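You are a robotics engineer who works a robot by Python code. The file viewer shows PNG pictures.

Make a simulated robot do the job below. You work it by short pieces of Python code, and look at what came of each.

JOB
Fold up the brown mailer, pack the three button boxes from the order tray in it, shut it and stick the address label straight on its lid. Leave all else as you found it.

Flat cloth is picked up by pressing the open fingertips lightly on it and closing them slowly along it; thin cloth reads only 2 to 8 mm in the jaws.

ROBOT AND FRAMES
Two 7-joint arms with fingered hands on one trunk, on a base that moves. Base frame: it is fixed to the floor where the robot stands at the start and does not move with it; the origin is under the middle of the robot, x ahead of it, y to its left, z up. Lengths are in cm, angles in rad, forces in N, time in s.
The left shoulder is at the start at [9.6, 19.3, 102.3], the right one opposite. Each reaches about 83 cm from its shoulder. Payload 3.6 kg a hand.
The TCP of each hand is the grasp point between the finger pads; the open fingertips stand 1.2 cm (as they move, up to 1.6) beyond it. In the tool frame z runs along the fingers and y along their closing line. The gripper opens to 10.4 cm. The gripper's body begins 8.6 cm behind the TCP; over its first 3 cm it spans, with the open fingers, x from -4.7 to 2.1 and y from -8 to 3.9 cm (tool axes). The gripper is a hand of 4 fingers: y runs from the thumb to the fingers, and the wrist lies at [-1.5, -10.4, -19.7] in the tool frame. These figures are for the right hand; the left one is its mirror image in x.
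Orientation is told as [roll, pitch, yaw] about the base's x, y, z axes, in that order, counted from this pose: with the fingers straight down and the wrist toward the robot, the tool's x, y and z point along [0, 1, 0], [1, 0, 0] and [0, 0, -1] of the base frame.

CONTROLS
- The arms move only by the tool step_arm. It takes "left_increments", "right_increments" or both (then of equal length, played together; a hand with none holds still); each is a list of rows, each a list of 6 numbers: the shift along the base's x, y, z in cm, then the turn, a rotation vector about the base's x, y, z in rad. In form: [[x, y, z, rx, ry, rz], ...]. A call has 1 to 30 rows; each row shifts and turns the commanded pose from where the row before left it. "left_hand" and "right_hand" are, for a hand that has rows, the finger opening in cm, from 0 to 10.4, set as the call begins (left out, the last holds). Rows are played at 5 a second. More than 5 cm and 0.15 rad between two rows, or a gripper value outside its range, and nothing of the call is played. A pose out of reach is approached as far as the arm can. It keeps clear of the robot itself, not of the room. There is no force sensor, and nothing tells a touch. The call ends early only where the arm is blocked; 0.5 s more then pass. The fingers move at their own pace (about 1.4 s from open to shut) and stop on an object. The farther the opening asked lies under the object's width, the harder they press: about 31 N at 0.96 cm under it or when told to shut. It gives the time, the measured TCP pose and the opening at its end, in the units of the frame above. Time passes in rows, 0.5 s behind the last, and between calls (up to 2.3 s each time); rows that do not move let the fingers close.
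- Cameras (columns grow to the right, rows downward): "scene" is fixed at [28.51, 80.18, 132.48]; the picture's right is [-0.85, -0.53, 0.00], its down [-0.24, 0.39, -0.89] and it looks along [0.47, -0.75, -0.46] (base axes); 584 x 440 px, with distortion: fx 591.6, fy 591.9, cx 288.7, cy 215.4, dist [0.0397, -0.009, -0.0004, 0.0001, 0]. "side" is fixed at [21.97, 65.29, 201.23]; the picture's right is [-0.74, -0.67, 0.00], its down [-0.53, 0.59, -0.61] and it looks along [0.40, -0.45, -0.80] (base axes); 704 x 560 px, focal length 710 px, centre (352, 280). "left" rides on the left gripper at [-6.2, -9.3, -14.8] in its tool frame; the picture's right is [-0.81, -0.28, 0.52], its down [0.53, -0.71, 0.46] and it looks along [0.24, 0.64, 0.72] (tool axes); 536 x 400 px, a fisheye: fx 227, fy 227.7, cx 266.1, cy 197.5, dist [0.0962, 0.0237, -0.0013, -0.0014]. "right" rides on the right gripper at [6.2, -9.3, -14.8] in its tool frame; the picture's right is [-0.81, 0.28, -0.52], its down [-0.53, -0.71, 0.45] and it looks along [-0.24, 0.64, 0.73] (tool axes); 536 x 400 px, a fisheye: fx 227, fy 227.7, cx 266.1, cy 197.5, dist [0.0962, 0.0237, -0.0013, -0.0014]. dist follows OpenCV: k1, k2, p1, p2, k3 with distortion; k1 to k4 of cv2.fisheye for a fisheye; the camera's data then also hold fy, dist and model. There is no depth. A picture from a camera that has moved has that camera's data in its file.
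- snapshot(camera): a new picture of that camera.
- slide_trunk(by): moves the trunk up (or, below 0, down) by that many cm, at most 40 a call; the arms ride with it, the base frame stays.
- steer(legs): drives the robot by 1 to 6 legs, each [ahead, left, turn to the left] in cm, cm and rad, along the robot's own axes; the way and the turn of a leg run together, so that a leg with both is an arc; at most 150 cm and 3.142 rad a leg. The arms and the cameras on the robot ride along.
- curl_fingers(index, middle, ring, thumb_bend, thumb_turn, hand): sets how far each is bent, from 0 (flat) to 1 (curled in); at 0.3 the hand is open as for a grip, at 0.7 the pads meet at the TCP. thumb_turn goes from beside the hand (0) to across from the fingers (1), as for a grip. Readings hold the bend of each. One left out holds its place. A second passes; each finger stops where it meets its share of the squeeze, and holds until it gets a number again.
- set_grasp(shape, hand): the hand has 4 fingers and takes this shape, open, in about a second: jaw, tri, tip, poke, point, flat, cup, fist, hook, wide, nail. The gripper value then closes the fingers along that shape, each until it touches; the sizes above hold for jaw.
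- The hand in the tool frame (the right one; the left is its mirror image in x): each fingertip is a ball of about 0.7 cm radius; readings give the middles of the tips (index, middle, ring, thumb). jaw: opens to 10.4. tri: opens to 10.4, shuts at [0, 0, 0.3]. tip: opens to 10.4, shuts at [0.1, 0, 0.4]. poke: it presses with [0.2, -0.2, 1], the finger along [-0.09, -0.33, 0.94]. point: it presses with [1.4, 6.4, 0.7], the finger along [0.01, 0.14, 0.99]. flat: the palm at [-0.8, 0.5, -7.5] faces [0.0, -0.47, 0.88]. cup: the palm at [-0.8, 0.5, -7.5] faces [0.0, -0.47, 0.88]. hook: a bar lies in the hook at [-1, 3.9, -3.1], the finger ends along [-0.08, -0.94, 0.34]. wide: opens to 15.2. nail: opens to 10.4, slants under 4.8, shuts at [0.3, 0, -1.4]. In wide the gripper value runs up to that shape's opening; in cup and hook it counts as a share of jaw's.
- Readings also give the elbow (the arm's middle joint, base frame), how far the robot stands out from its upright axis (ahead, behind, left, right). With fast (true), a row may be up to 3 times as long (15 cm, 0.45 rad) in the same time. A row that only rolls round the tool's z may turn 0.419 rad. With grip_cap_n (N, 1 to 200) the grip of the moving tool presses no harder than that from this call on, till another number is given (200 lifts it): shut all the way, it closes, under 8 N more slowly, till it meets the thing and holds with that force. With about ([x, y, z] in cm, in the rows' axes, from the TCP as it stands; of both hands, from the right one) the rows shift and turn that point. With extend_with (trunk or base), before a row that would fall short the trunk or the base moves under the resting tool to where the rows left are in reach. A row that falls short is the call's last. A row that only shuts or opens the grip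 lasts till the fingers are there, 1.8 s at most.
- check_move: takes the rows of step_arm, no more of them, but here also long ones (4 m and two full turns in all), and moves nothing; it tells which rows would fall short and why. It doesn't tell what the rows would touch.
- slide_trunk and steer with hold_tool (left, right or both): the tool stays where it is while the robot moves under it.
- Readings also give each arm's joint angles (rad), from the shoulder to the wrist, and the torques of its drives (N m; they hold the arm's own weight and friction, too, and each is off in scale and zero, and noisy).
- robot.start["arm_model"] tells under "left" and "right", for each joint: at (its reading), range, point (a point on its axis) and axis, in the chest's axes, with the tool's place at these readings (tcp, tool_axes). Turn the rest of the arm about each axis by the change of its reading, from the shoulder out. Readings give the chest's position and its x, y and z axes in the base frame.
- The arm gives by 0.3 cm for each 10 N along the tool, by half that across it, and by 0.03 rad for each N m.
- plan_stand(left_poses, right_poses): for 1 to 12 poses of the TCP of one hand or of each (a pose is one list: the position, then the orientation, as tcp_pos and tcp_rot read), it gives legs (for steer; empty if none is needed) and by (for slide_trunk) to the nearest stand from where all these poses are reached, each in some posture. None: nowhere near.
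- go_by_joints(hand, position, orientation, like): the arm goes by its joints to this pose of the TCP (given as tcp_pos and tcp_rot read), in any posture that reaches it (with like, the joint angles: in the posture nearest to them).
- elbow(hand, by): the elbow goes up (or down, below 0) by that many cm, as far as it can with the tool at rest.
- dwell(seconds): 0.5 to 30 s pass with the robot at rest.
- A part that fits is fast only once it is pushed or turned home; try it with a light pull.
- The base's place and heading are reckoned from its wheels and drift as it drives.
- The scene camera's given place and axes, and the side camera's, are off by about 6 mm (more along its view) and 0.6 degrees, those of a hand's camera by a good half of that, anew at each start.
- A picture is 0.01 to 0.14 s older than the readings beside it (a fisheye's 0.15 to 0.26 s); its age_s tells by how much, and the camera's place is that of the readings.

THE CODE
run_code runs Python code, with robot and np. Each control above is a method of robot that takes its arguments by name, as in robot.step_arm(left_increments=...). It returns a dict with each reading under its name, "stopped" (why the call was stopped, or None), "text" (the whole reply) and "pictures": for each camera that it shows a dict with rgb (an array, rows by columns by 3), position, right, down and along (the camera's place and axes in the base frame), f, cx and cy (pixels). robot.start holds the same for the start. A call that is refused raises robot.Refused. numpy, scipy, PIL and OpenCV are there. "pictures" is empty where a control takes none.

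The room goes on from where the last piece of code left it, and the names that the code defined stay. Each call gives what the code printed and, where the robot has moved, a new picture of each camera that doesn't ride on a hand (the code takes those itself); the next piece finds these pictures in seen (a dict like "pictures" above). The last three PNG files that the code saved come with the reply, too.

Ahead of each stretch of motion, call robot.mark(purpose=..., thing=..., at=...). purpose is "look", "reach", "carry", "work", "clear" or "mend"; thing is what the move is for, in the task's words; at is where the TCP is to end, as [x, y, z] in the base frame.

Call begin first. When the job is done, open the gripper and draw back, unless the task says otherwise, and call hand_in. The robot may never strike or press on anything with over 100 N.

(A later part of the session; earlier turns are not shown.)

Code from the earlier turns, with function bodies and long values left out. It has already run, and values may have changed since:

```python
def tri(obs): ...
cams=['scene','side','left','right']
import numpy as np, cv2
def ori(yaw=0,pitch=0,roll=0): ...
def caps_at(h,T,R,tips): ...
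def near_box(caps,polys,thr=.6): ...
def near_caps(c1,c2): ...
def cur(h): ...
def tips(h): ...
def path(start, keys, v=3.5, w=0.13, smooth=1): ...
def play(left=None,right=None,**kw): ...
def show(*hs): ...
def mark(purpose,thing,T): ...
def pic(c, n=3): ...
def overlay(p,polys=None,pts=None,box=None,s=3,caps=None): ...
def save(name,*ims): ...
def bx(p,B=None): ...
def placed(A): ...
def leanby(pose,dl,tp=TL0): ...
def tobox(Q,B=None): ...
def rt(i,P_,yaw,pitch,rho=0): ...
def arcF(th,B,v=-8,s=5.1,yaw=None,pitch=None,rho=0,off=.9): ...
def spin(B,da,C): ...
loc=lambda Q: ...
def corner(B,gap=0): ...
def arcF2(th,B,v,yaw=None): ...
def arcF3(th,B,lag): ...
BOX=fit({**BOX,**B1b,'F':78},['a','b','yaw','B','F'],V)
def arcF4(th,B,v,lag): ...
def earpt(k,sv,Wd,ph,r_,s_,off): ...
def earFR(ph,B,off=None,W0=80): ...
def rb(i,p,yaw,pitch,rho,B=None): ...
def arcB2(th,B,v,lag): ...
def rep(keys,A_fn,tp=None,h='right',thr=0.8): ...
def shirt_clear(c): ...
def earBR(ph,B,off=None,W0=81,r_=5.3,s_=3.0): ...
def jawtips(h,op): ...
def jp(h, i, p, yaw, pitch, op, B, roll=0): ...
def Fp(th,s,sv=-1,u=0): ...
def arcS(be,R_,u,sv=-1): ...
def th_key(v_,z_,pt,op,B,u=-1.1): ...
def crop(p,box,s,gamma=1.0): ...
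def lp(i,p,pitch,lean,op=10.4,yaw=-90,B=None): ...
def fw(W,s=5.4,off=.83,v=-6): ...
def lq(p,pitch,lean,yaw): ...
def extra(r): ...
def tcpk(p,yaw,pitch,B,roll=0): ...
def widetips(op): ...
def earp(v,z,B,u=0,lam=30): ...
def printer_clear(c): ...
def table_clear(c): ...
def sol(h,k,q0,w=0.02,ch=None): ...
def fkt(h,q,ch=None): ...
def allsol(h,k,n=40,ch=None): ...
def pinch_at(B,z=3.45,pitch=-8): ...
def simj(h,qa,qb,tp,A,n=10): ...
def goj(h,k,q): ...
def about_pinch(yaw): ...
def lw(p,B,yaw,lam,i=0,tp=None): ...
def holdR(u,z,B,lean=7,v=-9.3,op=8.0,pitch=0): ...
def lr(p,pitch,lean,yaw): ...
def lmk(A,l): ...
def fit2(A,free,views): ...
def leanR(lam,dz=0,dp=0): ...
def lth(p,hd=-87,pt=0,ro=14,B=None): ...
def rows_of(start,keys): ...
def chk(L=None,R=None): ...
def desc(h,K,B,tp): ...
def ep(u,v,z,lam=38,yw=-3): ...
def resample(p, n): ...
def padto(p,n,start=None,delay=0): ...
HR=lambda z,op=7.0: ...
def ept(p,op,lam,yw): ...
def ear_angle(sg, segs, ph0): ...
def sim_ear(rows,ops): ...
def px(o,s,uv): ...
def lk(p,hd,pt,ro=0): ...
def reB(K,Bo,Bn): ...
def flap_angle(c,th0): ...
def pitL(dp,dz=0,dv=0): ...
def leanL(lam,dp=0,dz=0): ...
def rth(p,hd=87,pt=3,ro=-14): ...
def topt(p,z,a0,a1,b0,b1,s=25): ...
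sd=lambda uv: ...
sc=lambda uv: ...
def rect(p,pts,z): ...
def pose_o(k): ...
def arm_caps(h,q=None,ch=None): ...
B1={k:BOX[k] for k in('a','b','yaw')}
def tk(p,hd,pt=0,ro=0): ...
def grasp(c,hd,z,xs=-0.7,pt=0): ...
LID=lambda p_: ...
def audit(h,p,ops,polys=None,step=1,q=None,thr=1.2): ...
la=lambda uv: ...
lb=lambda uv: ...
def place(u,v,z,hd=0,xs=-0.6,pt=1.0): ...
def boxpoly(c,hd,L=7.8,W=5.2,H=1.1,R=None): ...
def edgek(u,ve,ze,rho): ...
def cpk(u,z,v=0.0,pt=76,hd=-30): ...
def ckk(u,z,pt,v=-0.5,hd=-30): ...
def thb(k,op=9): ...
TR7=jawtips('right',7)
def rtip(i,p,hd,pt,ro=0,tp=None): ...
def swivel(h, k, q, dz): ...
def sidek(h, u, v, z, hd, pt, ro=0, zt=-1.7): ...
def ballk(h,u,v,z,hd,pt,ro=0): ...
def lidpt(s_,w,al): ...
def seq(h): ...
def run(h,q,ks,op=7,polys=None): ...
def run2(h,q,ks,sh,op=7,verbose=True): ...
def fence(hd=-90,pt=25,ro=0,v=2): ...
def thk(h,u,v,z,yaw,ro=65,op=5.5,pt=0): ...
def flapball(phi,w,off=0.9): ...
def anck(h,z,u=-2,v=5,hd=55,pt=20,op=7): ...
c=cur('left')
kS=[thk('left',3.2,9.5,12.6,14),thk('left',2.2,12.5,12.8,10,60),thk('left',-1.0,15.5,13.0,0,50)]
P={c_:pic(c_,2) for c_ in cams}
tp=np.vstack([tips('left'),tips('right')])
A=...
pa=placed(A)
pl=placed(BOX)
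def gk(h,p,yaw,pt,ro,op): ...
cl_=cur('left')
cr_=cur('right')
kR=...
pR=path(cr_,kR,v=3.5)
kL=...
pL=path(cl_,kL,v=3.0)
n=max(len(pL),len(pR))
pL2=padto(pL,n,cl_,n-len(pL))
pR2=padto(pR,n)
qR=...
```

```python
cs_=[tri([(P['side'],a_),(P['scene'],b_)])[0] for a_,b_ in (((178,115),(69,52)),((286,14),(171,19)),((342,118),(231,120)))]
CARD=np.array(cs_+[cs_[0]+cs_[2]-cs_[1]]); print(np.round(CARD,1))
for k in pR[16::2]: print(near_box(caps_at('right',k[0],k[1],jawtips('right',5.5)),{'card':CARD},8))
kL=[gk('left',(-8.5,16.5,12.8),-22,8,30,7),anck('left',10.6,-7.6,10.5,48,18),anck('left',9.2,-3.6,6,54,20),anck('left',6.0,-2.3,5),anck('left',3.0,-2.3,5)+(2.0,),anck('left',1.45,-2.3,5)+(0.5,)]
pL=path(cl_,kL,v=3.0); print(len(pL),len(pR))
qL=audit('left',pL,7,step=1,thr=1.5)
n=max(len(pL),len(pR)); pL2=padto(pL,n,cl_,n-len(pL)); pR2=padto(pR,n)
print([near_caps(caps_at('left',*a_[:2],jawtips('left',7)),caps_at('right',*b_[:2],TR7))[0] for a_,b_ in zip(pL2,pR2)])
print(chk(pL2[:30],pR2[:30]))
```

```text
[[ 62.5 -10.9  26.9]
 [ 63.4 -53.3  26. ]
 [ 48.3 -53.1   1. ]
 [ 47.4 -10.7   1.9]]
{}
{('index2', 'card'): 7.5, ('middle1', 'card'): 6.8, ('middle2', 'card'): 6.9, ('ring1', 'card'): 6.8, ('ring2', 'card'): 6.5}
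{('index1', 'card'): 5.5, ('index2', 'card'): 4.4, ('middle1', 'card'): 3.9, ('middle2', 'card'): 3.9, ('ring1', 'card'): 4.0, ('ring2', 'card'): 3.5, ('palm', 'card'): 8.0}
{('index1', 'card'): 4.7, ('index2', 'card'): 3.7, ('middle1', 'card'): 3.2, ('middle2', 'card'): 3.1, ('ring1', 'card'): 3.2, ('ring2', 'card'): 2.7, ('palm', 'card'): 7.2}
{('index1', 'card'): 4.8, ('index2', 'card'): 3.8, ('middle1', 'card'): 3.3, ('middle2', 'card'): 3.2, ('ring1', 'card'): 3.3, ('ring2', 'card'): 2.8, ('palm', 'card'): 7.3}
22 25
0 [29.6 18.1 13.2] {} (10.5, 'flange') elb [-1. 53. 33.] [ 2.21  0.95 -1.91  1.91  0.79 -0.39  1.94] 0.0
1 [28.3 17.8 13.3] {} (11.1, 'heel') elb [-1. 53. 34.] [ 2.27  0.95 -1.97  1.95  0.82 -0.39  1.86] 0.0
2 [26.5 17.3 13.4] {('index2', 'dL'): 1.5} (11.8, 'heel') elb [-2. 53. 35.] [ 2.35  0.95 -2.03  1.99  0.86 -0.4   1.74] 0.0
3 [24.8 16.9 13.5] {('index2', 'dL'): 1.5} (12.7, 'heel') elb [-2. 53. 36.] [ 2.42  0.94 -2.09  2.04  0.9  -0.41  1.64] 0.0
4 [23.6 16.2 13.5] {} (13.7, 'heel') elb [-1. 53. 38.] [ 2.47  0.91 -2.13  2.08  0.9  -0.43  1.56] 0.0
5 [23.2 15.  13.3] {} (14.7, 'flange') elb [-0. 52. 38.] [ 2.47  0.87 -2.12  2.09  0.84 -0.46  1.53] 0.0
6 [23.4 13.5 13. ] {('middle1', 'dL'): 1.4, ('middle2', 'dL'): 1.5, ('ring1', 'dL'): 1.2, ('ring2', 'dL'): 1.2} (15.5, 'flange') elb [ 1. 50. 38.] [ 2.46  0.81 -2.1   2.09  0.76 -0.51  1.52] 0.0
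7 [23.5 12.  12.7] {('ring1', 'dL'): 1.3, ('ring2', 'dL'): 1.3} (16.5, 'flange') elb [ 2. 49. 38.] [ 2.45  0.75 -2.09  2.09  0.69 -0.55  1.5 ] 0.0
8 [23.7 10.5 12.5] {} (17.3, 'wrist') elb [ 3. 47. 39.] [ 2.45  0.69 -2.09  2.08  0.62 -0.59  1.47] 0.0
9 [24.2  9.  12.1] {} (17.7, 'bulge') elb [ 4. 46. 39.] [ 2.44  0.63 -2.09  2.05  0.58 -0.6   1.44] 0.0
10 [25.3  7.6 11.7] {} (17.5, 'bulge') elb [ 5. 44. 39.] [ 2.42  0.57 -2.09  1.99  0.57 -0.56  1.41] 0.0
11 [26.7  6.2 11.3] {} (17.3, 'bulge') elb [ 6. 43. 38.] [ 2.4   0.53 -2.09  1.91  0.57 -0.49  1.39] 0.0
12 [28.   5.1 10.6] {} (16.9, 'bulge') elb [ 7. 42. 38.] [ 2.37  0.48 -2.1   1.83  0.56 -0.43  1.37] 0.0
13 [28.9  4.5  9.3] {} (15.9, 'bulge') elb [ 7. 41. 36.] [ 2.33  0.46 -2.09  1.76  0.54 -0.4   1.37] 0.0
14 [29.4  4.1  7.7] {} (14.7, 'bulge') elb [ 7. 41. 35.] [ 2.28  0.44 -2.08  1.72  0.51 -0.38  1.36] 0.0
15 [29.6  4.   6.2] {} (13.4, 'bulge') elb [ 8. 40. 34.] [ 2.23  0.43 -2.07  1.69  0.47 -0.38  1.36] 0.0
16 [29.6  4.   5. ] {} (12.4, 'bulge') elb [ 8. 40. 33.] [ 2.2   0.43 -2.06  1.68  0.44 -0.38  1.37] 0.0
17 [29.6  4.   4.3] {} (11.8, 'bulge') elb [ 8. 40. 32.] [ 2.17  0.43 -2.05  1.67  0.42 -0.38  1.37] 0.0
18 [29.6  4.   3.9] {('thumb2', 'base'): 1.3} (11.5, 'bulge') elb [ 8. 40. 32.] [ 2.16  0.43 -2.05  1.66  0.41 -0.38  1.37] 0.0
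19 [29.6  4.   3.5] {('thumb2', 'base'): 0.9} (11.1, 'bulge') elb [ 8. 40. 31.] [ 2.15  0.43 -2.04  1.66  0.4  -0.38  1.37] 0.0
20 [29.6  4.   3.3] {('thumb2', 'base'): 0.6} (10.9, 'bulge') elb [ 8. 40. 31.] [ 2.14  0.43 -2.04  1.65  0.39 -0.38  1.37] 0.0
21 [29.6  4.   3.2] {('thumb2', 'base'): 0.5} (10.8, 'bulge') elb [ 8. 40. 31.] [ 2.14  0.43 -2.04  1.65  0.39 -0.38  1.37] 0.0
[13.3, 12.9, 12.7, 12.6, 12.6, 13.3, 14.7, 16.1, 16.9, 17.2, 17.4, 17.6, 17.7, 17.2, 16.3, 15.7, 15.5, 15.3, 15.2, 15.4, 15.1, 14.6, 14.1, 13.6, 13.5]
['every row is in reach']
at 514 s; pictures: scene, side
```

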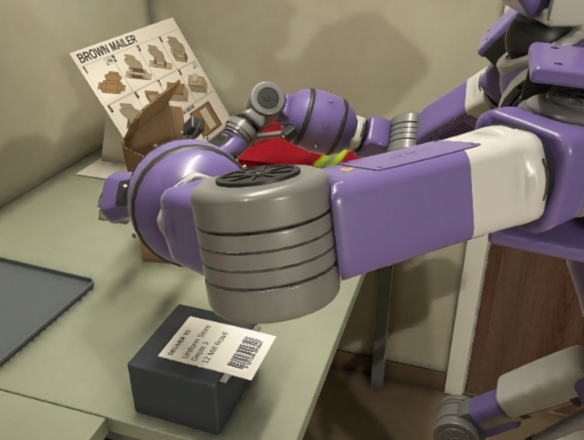

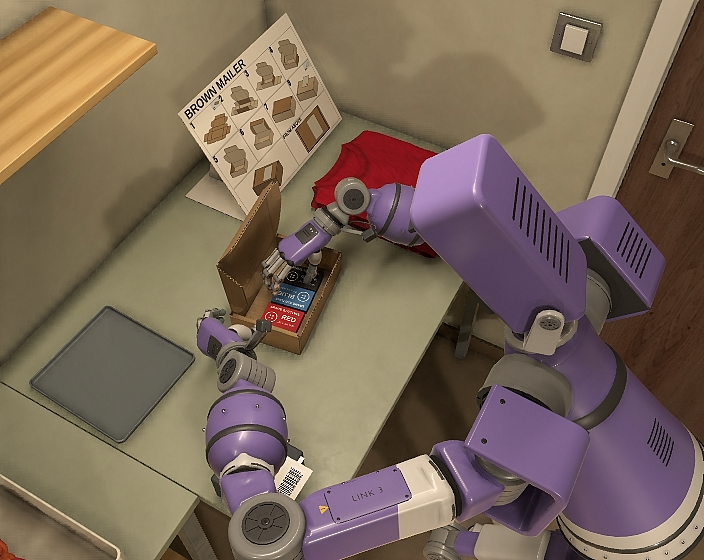

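```python
mark('reach','right dust flap of the mailer',pR[-1][0])
r=play(left=pL2[:4],right=pR2[:4])
r=play(left=pL2[4:],right=pR2[4:],right_hand=5.5); show('left','right')
print(np.round([tobox(x,B1) for x in tips('left')],2)); print(np.round([tobox(x,B1) for x in tips('right')],2))
P={c_:pic(c_,1) for c_ in cams}
tp=np.vstack([tips('left'),tips('right')])
save('a.png',overlay(P['right'],pl,tp,(60,60,440,400),3))
save('b.png',overlay(P['side'],pl,tp,(180,150,400,380),4))
save('c.png',overlay(P['left'],pl,tp,(100,20,480,380),3))
```

```text
left tcp [29.55  4.14  3.78] ypr [-46.1  19.5   0.1] err [-0.    0.11  0.63] [0.4 0.2 0.2] open 5.93 wide [0.47, 0.47, 0.47, 0.48, 1.0]
   tips [[31.67, 1.1, 4.62], [32.86, 2.25, 4.73], [33.91, 3.4, 4.93], [27.24, 6.59, 2.25]] tool [[-0.58, 3.74, 0.44], [1.07, 3.77, 0.33], [2.63, 3.74, 0.11], [0.03, -3.68, 0.32]]
   q [2.164, 0.433, -2.056, 1.658, 0.414, -0.375, 1.37] tq [9.27, -0.68, 2.97, 0.6, 0.18, 0.25, -0.1] elbow [ 7. 40. 32.]
right tcp [ 45.29 -12.09  12.62] ypr [-21.   -0.   65.1] err [-0.3   0.05 -0.08] [ 0.1 -0.   0.3] open 5.5 jaw [0.48, 0.49, 0.49, 0.49, 1.0]
   tips [[48.77, -12.81, 13.04], [48.47, -13.43, 11.47], [48.18, -14.49, 10.05], [42.16, -10.46, 12.47]] tool [[0.62, 3.51, 0.35], [-1.09, 3.45, 0.38], [-2.84, 3.56, -0.01], [0.03, -3.5, 0.43]]
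   q [1.368, 0.429, -0.157, 1.031, 1.22, -0.855, 0.476] tq [16.31, 1.94, 1.3, 6.25, 0.47, 0.82, -0.03] elbow [  1. -22.  15.]
[[ 1.62 -1.47  4.62]
 [ 2.96 -0.51  4.73]
 [ 4.18  0.47  4.93]
 [-1.93  4.64  2.25]]
[[ 16.4  -17.81  13.04]
 [ 16.01 -18.38  11.47]
 [ 15.56 -19.38  10.05]
 [ 10.23 -14.49  12.47]]
at 522 s; pictures: scene, side, a.png, b.png, c.png
```

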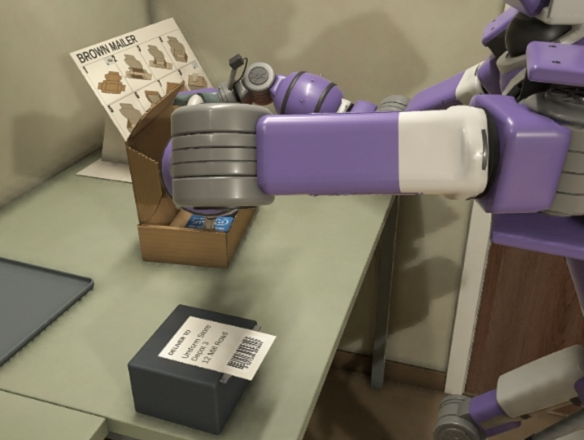

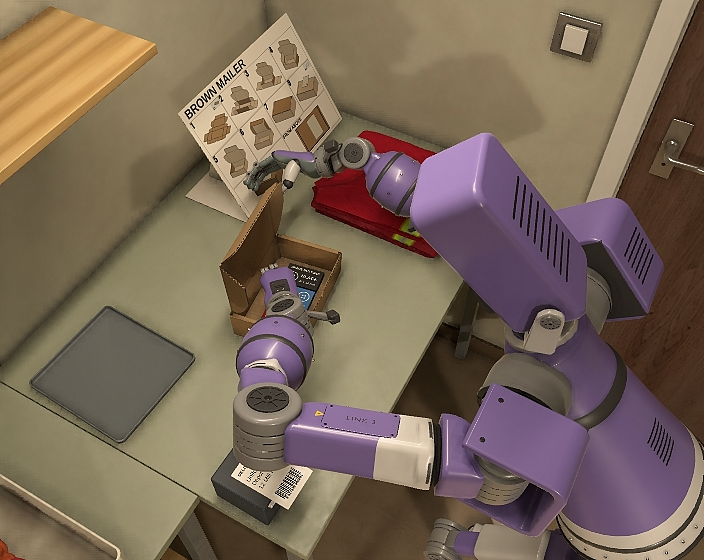

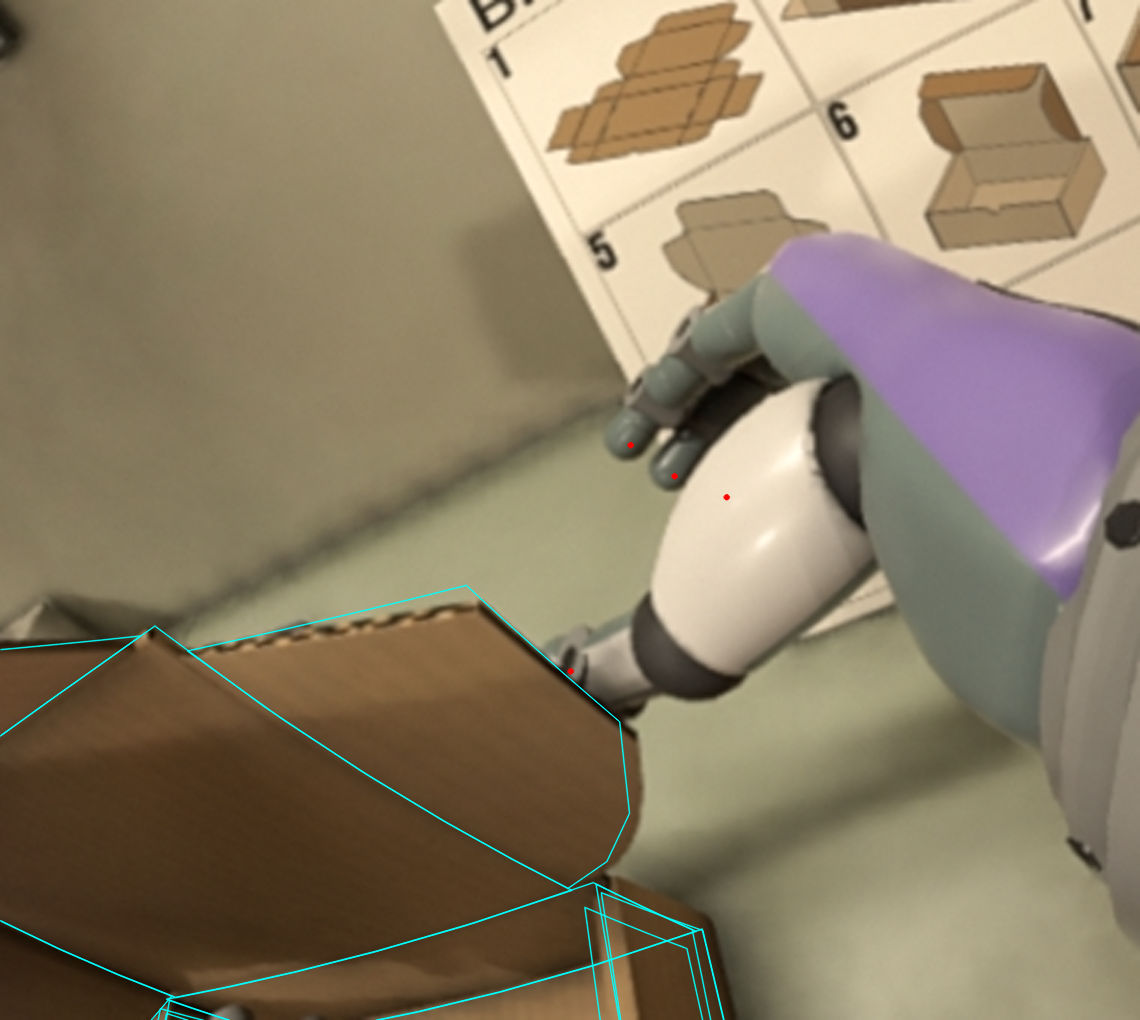

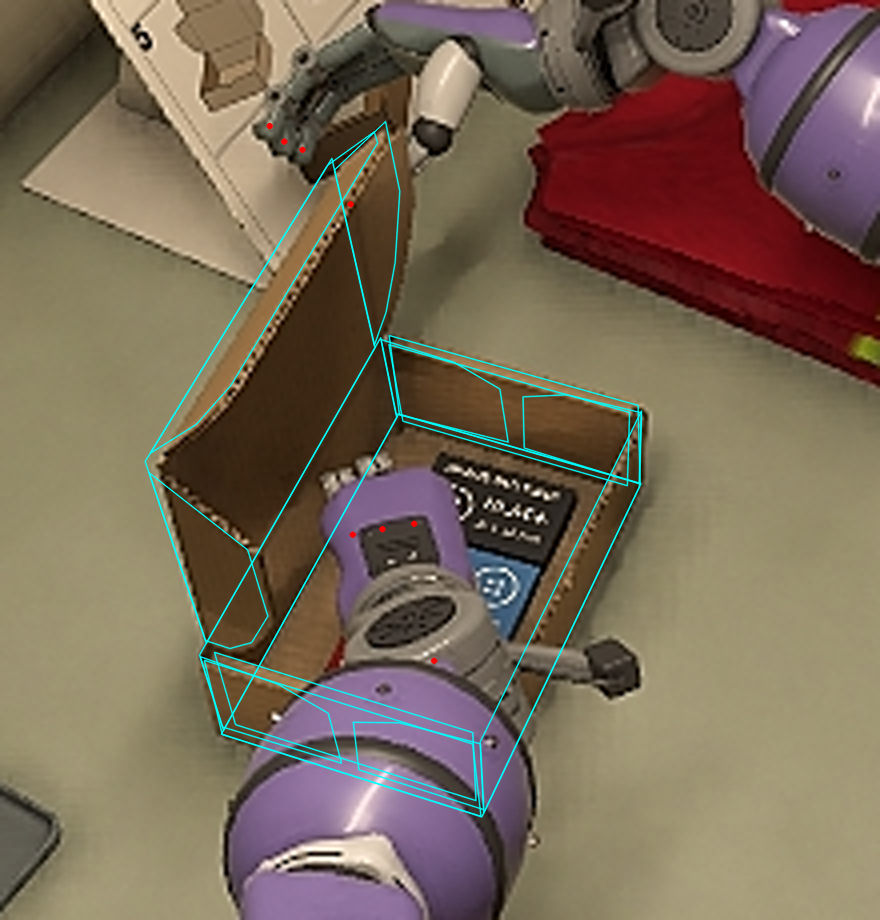

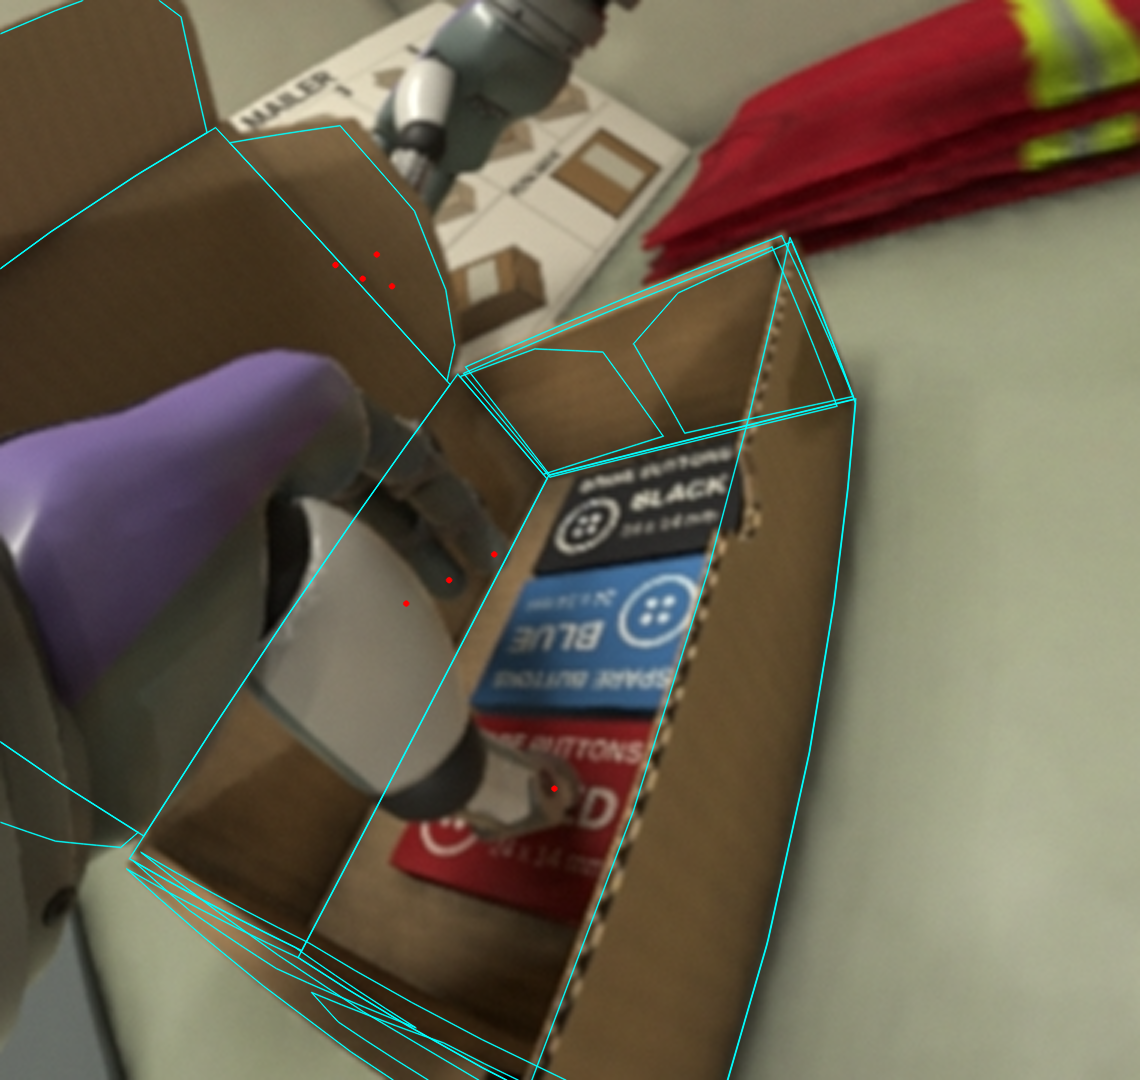

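```python
kS=[thk('right',9.3,14.2,12.6,30),thk('right',*flapball(25,3.9),12.6,30),thk('right',*flapball(50,4.1),12.6,30),thk('right',*flapball(75,4.2),12.6,28),thk('right',3.7,11.0,12.6,26),thk('right',4.0,10.0,12.6,23),thk('right',4.3,8.8,12.6,18),thk('right',4.3,7.5,12.6,13)]
pR=path(cur('right'),kS,v=1.0); print(len(pR))
kl=anck('left',1.2,-2.3,5)
mark('work','right dust flap of the mailer',pR[-1][0])
r=play(left=padto([kl],len(pR)),right=pR); show('left','right')
print(np.round([tobox(x,B1) for x in tips('right')],2))
P={c_:pic(c_,1) for c_ in cams}
tp=np.vstack([tips('left'),tips('right')]); A=dict(BOX); A.update(dR=143,lid=5); pa=placed(A)
save('a.png',overlay(P['right'],pa,tp,(60,60,440,400),3))
save('b.png',overlay(P['side'],pa,tp,(180,150,400,380),4))
save('c.png',overlay(P['left'],pa,tp,(100,20,480,380),3))
```

```text
18
left tcp [29.44  4.28  3.91] ypr [-46.   19.1  -0.1] err [-0.11  0.25  1.01] [0.6 0.7 0.2] open 6.11 wide [0.47, 0.47, 0.47, 0.46, 1.0]
   tips [[31.58, 1.23, 4.72], [32.76, 2.38, 4.83], [33.82, 3.54, 5.03], [26.99, 6.84, 2.35]] tool [[-0.58, 3.74, 0.44], [1.07, 3.77, 0.33], [2.63, 3.74, 0.11], [0.01, -3.86, 0.32]]
   q [2.19, 0.428, -2.072, 1.663, 0.442, -0.375, 1.365] tq [7.99, -0.44, 2.38, -0.13, -0.08, 0.02, -0.06] elbow [ 8. 40. 33.]
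right tcp [38.5  -4.84 12.62] ypr [-3.8 -0.1 65.1] err [-0.27  0.11 -0.08] [0.2 0.1 0.4] open 5.51 jaw [0.48, 0.49, 0.49, 0.5, 0.99]
   tips [[42.04, -4.5, 13.03], [41.93, -5.18, 11.47], [41.96, -6.28, 10.04], [35.03, -4.33, 12.61]] tool [[0.62, 3.51, 0.35], [-1.09, 3.45, 0.38], [-2.84, 3.56, -0.01], [0.1, -3.49, 0.26]]
   q [1.278, 0.449, -0.202, 1.243, 1.382, -1.028, 0.419] tq [14.31, 1.63, 1.24, 6.12, 0.39, 0.85, -0.03] elbow [ -1. -22.  12.]
[[ 11.01  -8.57  13.03]
 [ 10.8   -9.23  11.47]
 [ 10.67 -10.32  10.04]
 [  4.11  -7.34  12.61]]
at 526 s; pictures: scene, side, a.png, b.png, c.png
```

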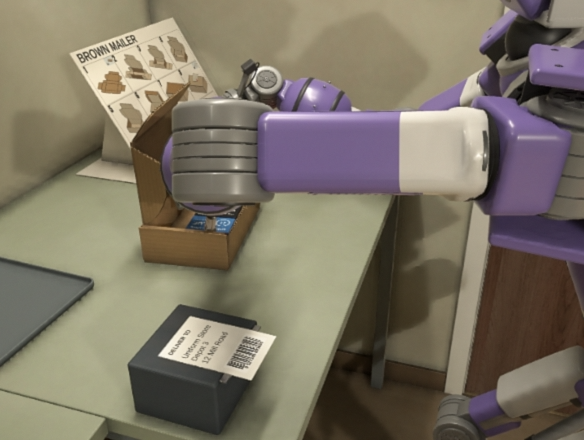

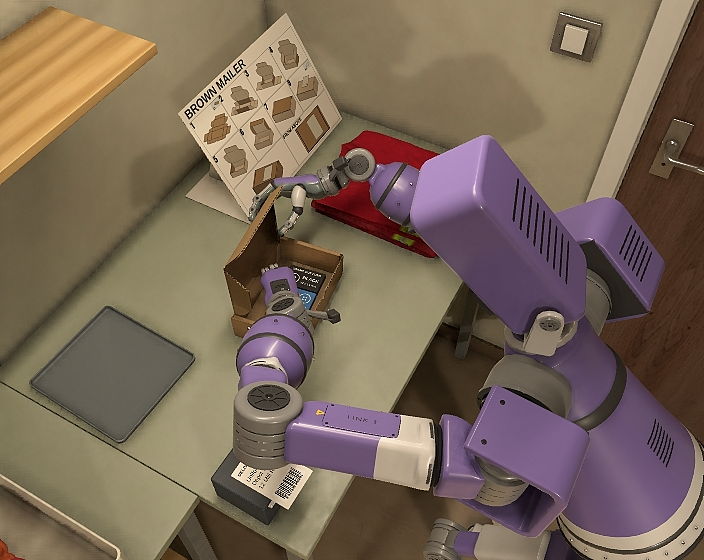

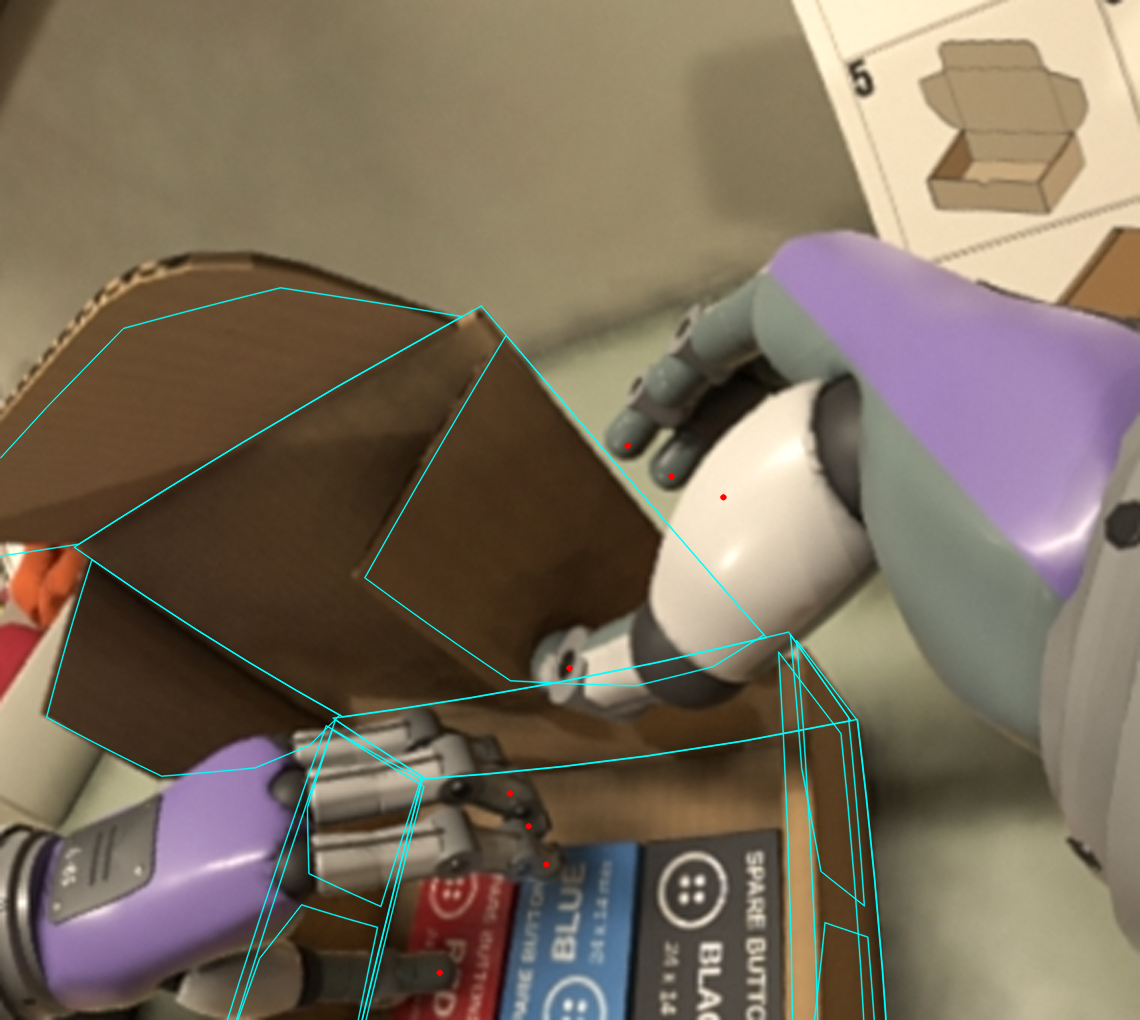

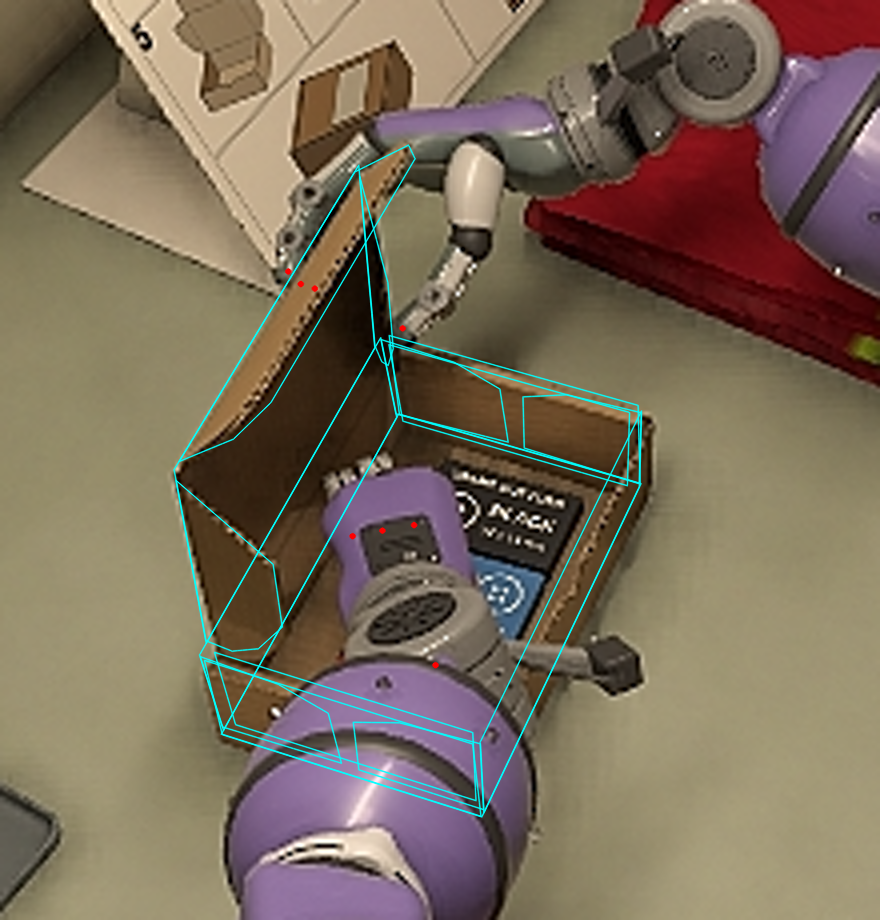

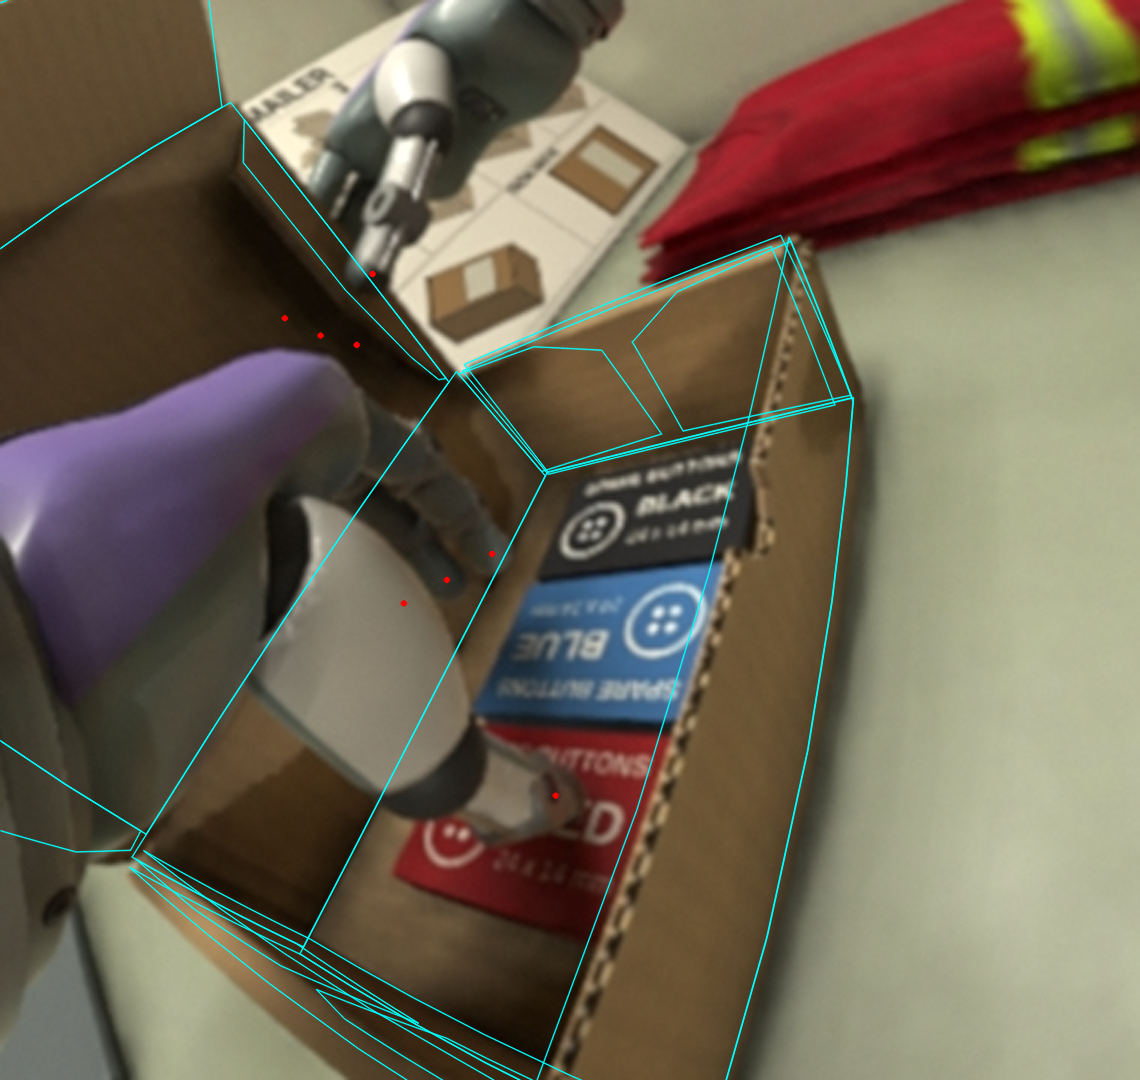

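```python
k=thk('right',3.6,7.6,12.6,13)
pR=padto(path(cur('right'),[k],v=0.35,smooth=0),8)
r=play(right=pR,right_hand=0,grip_cap_n=30); show('right')
print(np.round([tobox(x,B1) for x in tips('right')],2))
P={c_:pic(c_,1) for c_ in cams}
tp=np.vstack([tips('left'),tips('right')]); A=dict(BOX); A.update(dR=178,lid=10); pa=placed(A)
save('a.png',overlay(P['right'],pa,tp,(60,60,440,400),3))
save('c.png',overlay(P['left'],pa,tp,(100,20,480,380),3))
```

```text
right tcp [38.   -5.1  12.76] ypr [-3.9 -0.1 65.1] err [-0.08  0.05  0.06] [0.2 0.1 0.3] open 1.79 jaw [0.7, 0.7, 0.7, 0.55, 1.0]
   tips [[38.36, -4.47, 13.17], [38.59, -5.28, 11.52], [38.63, -6.23, 10.22], [34.54, -4.6, 12.59]] tool [[0.65, 0.31, 0.42], [-1.18, 0.6, 0.4], [-2.76, 0.71, 0.09], [-0.05, -3.49, 0.32]]
   q [1.253, 0.463, -0.194, 1.285, 1.381, -1.03, 0.438] tq [14.86, 1.57, 2.02, 5.85, 0.69, 0.66, -0.1] elbow [ -1. -22.  12.]
[[ 7.38 -7.99 13.17]
 [ 7.49 -8.82 11.52]
 [ 7.38 -9.77 10.22]
 [ 3.59 -7.53 12.59]]
at 528 s; pictures: scene, side, a.png, c.png
```

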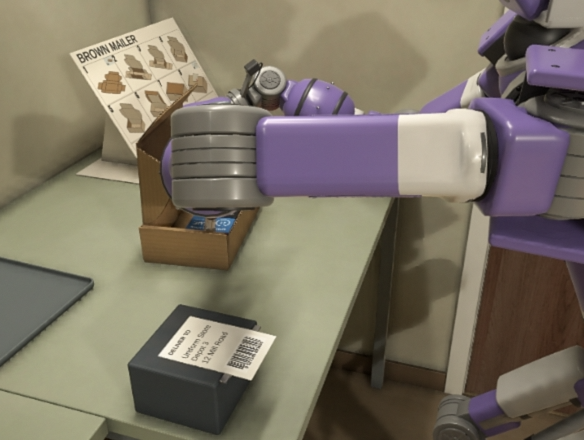

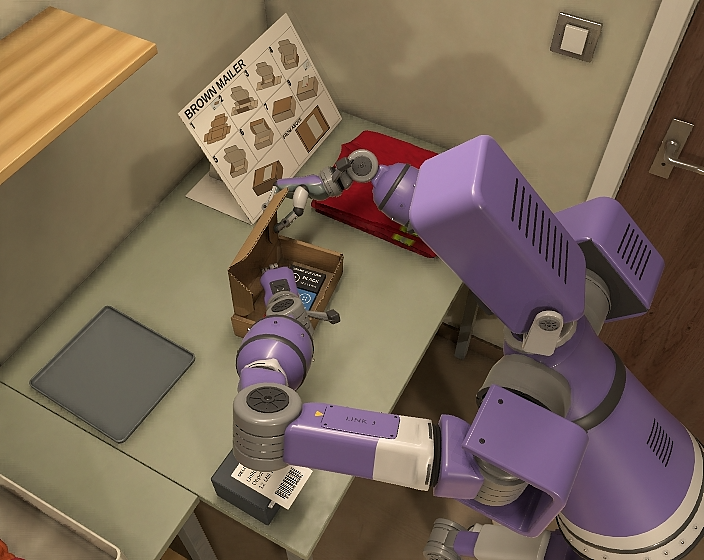

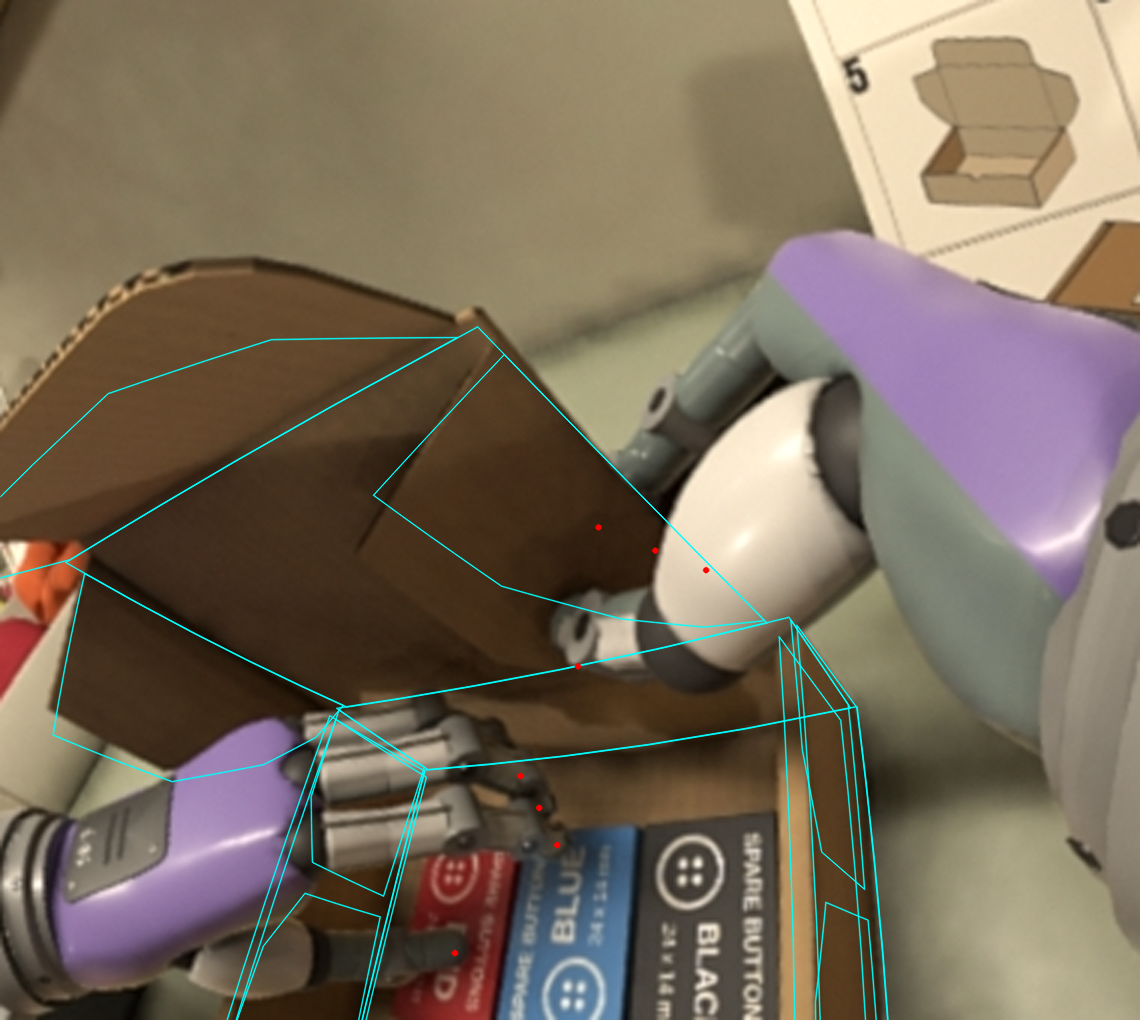

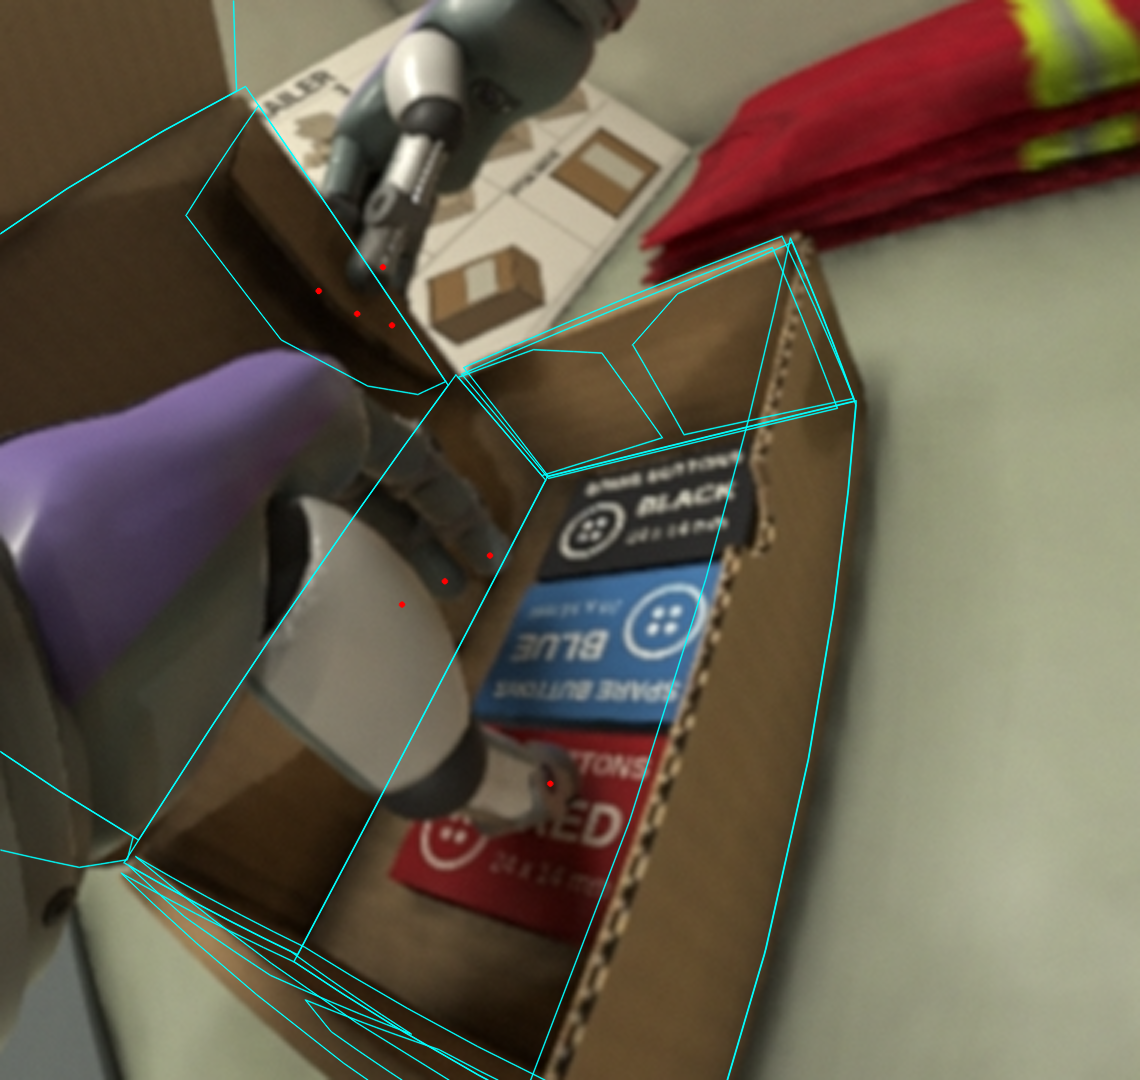

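```python
P={c_:pic(c_,2) for c_ in cams}
save('a.png',overlay(P['side'],pl,None,(210,170,360,365),5))
save('b.png',overlay(P['scene'],pl,None,(125,170,275,280),7))
save('c.png',crop(P['right'],(60,60,440,400),2,0.7))
print(np.round([tobox(x,B1) for x in pl['base']],1)); print(np.round([tobox(x,B1) for x in pl['F']],1)); print(np.round([tobox(x,B1) for x in pl['oL']],1)); print(np.round([tobox(x,B1) for x in pl['oR']],1)); print(np.round([tobox(x,B1) for x in pl['B']],1))
```

```text
[[ -7.2 -11.2   0.2]
 [  7.2 -11.2   0.2]
 [  7.1  11.2   0.2]
 [ -7.2  11.2   0.2]]
[[ -7.2 -11.    0.2]
 [ -7.4 -11.    6.7]
 [ -7.4  11.    6.7]
 [ -7.2  11.    0.2]]
[[-7.1 11.2  0.2]
 [-7.1 11.2  6.8]
 [ 7.1 11.2  6.8]
 [ 7.1 11.2  0.2]]
[[ -7.1 -11.2   0.2]
 [ -7.1 -11.2   6.8]
 [  7.1 -11.2   6.8]
 [  7.1 -11.2   0.2]]
[[  7.2 -11.    0.2]
 [  7.5 -11.    6.7]
 [  7.5  11.    6.7]
 [  7.1  11.    0.2]]
at 528 s; pictures: a.png, b.png, c.png
```

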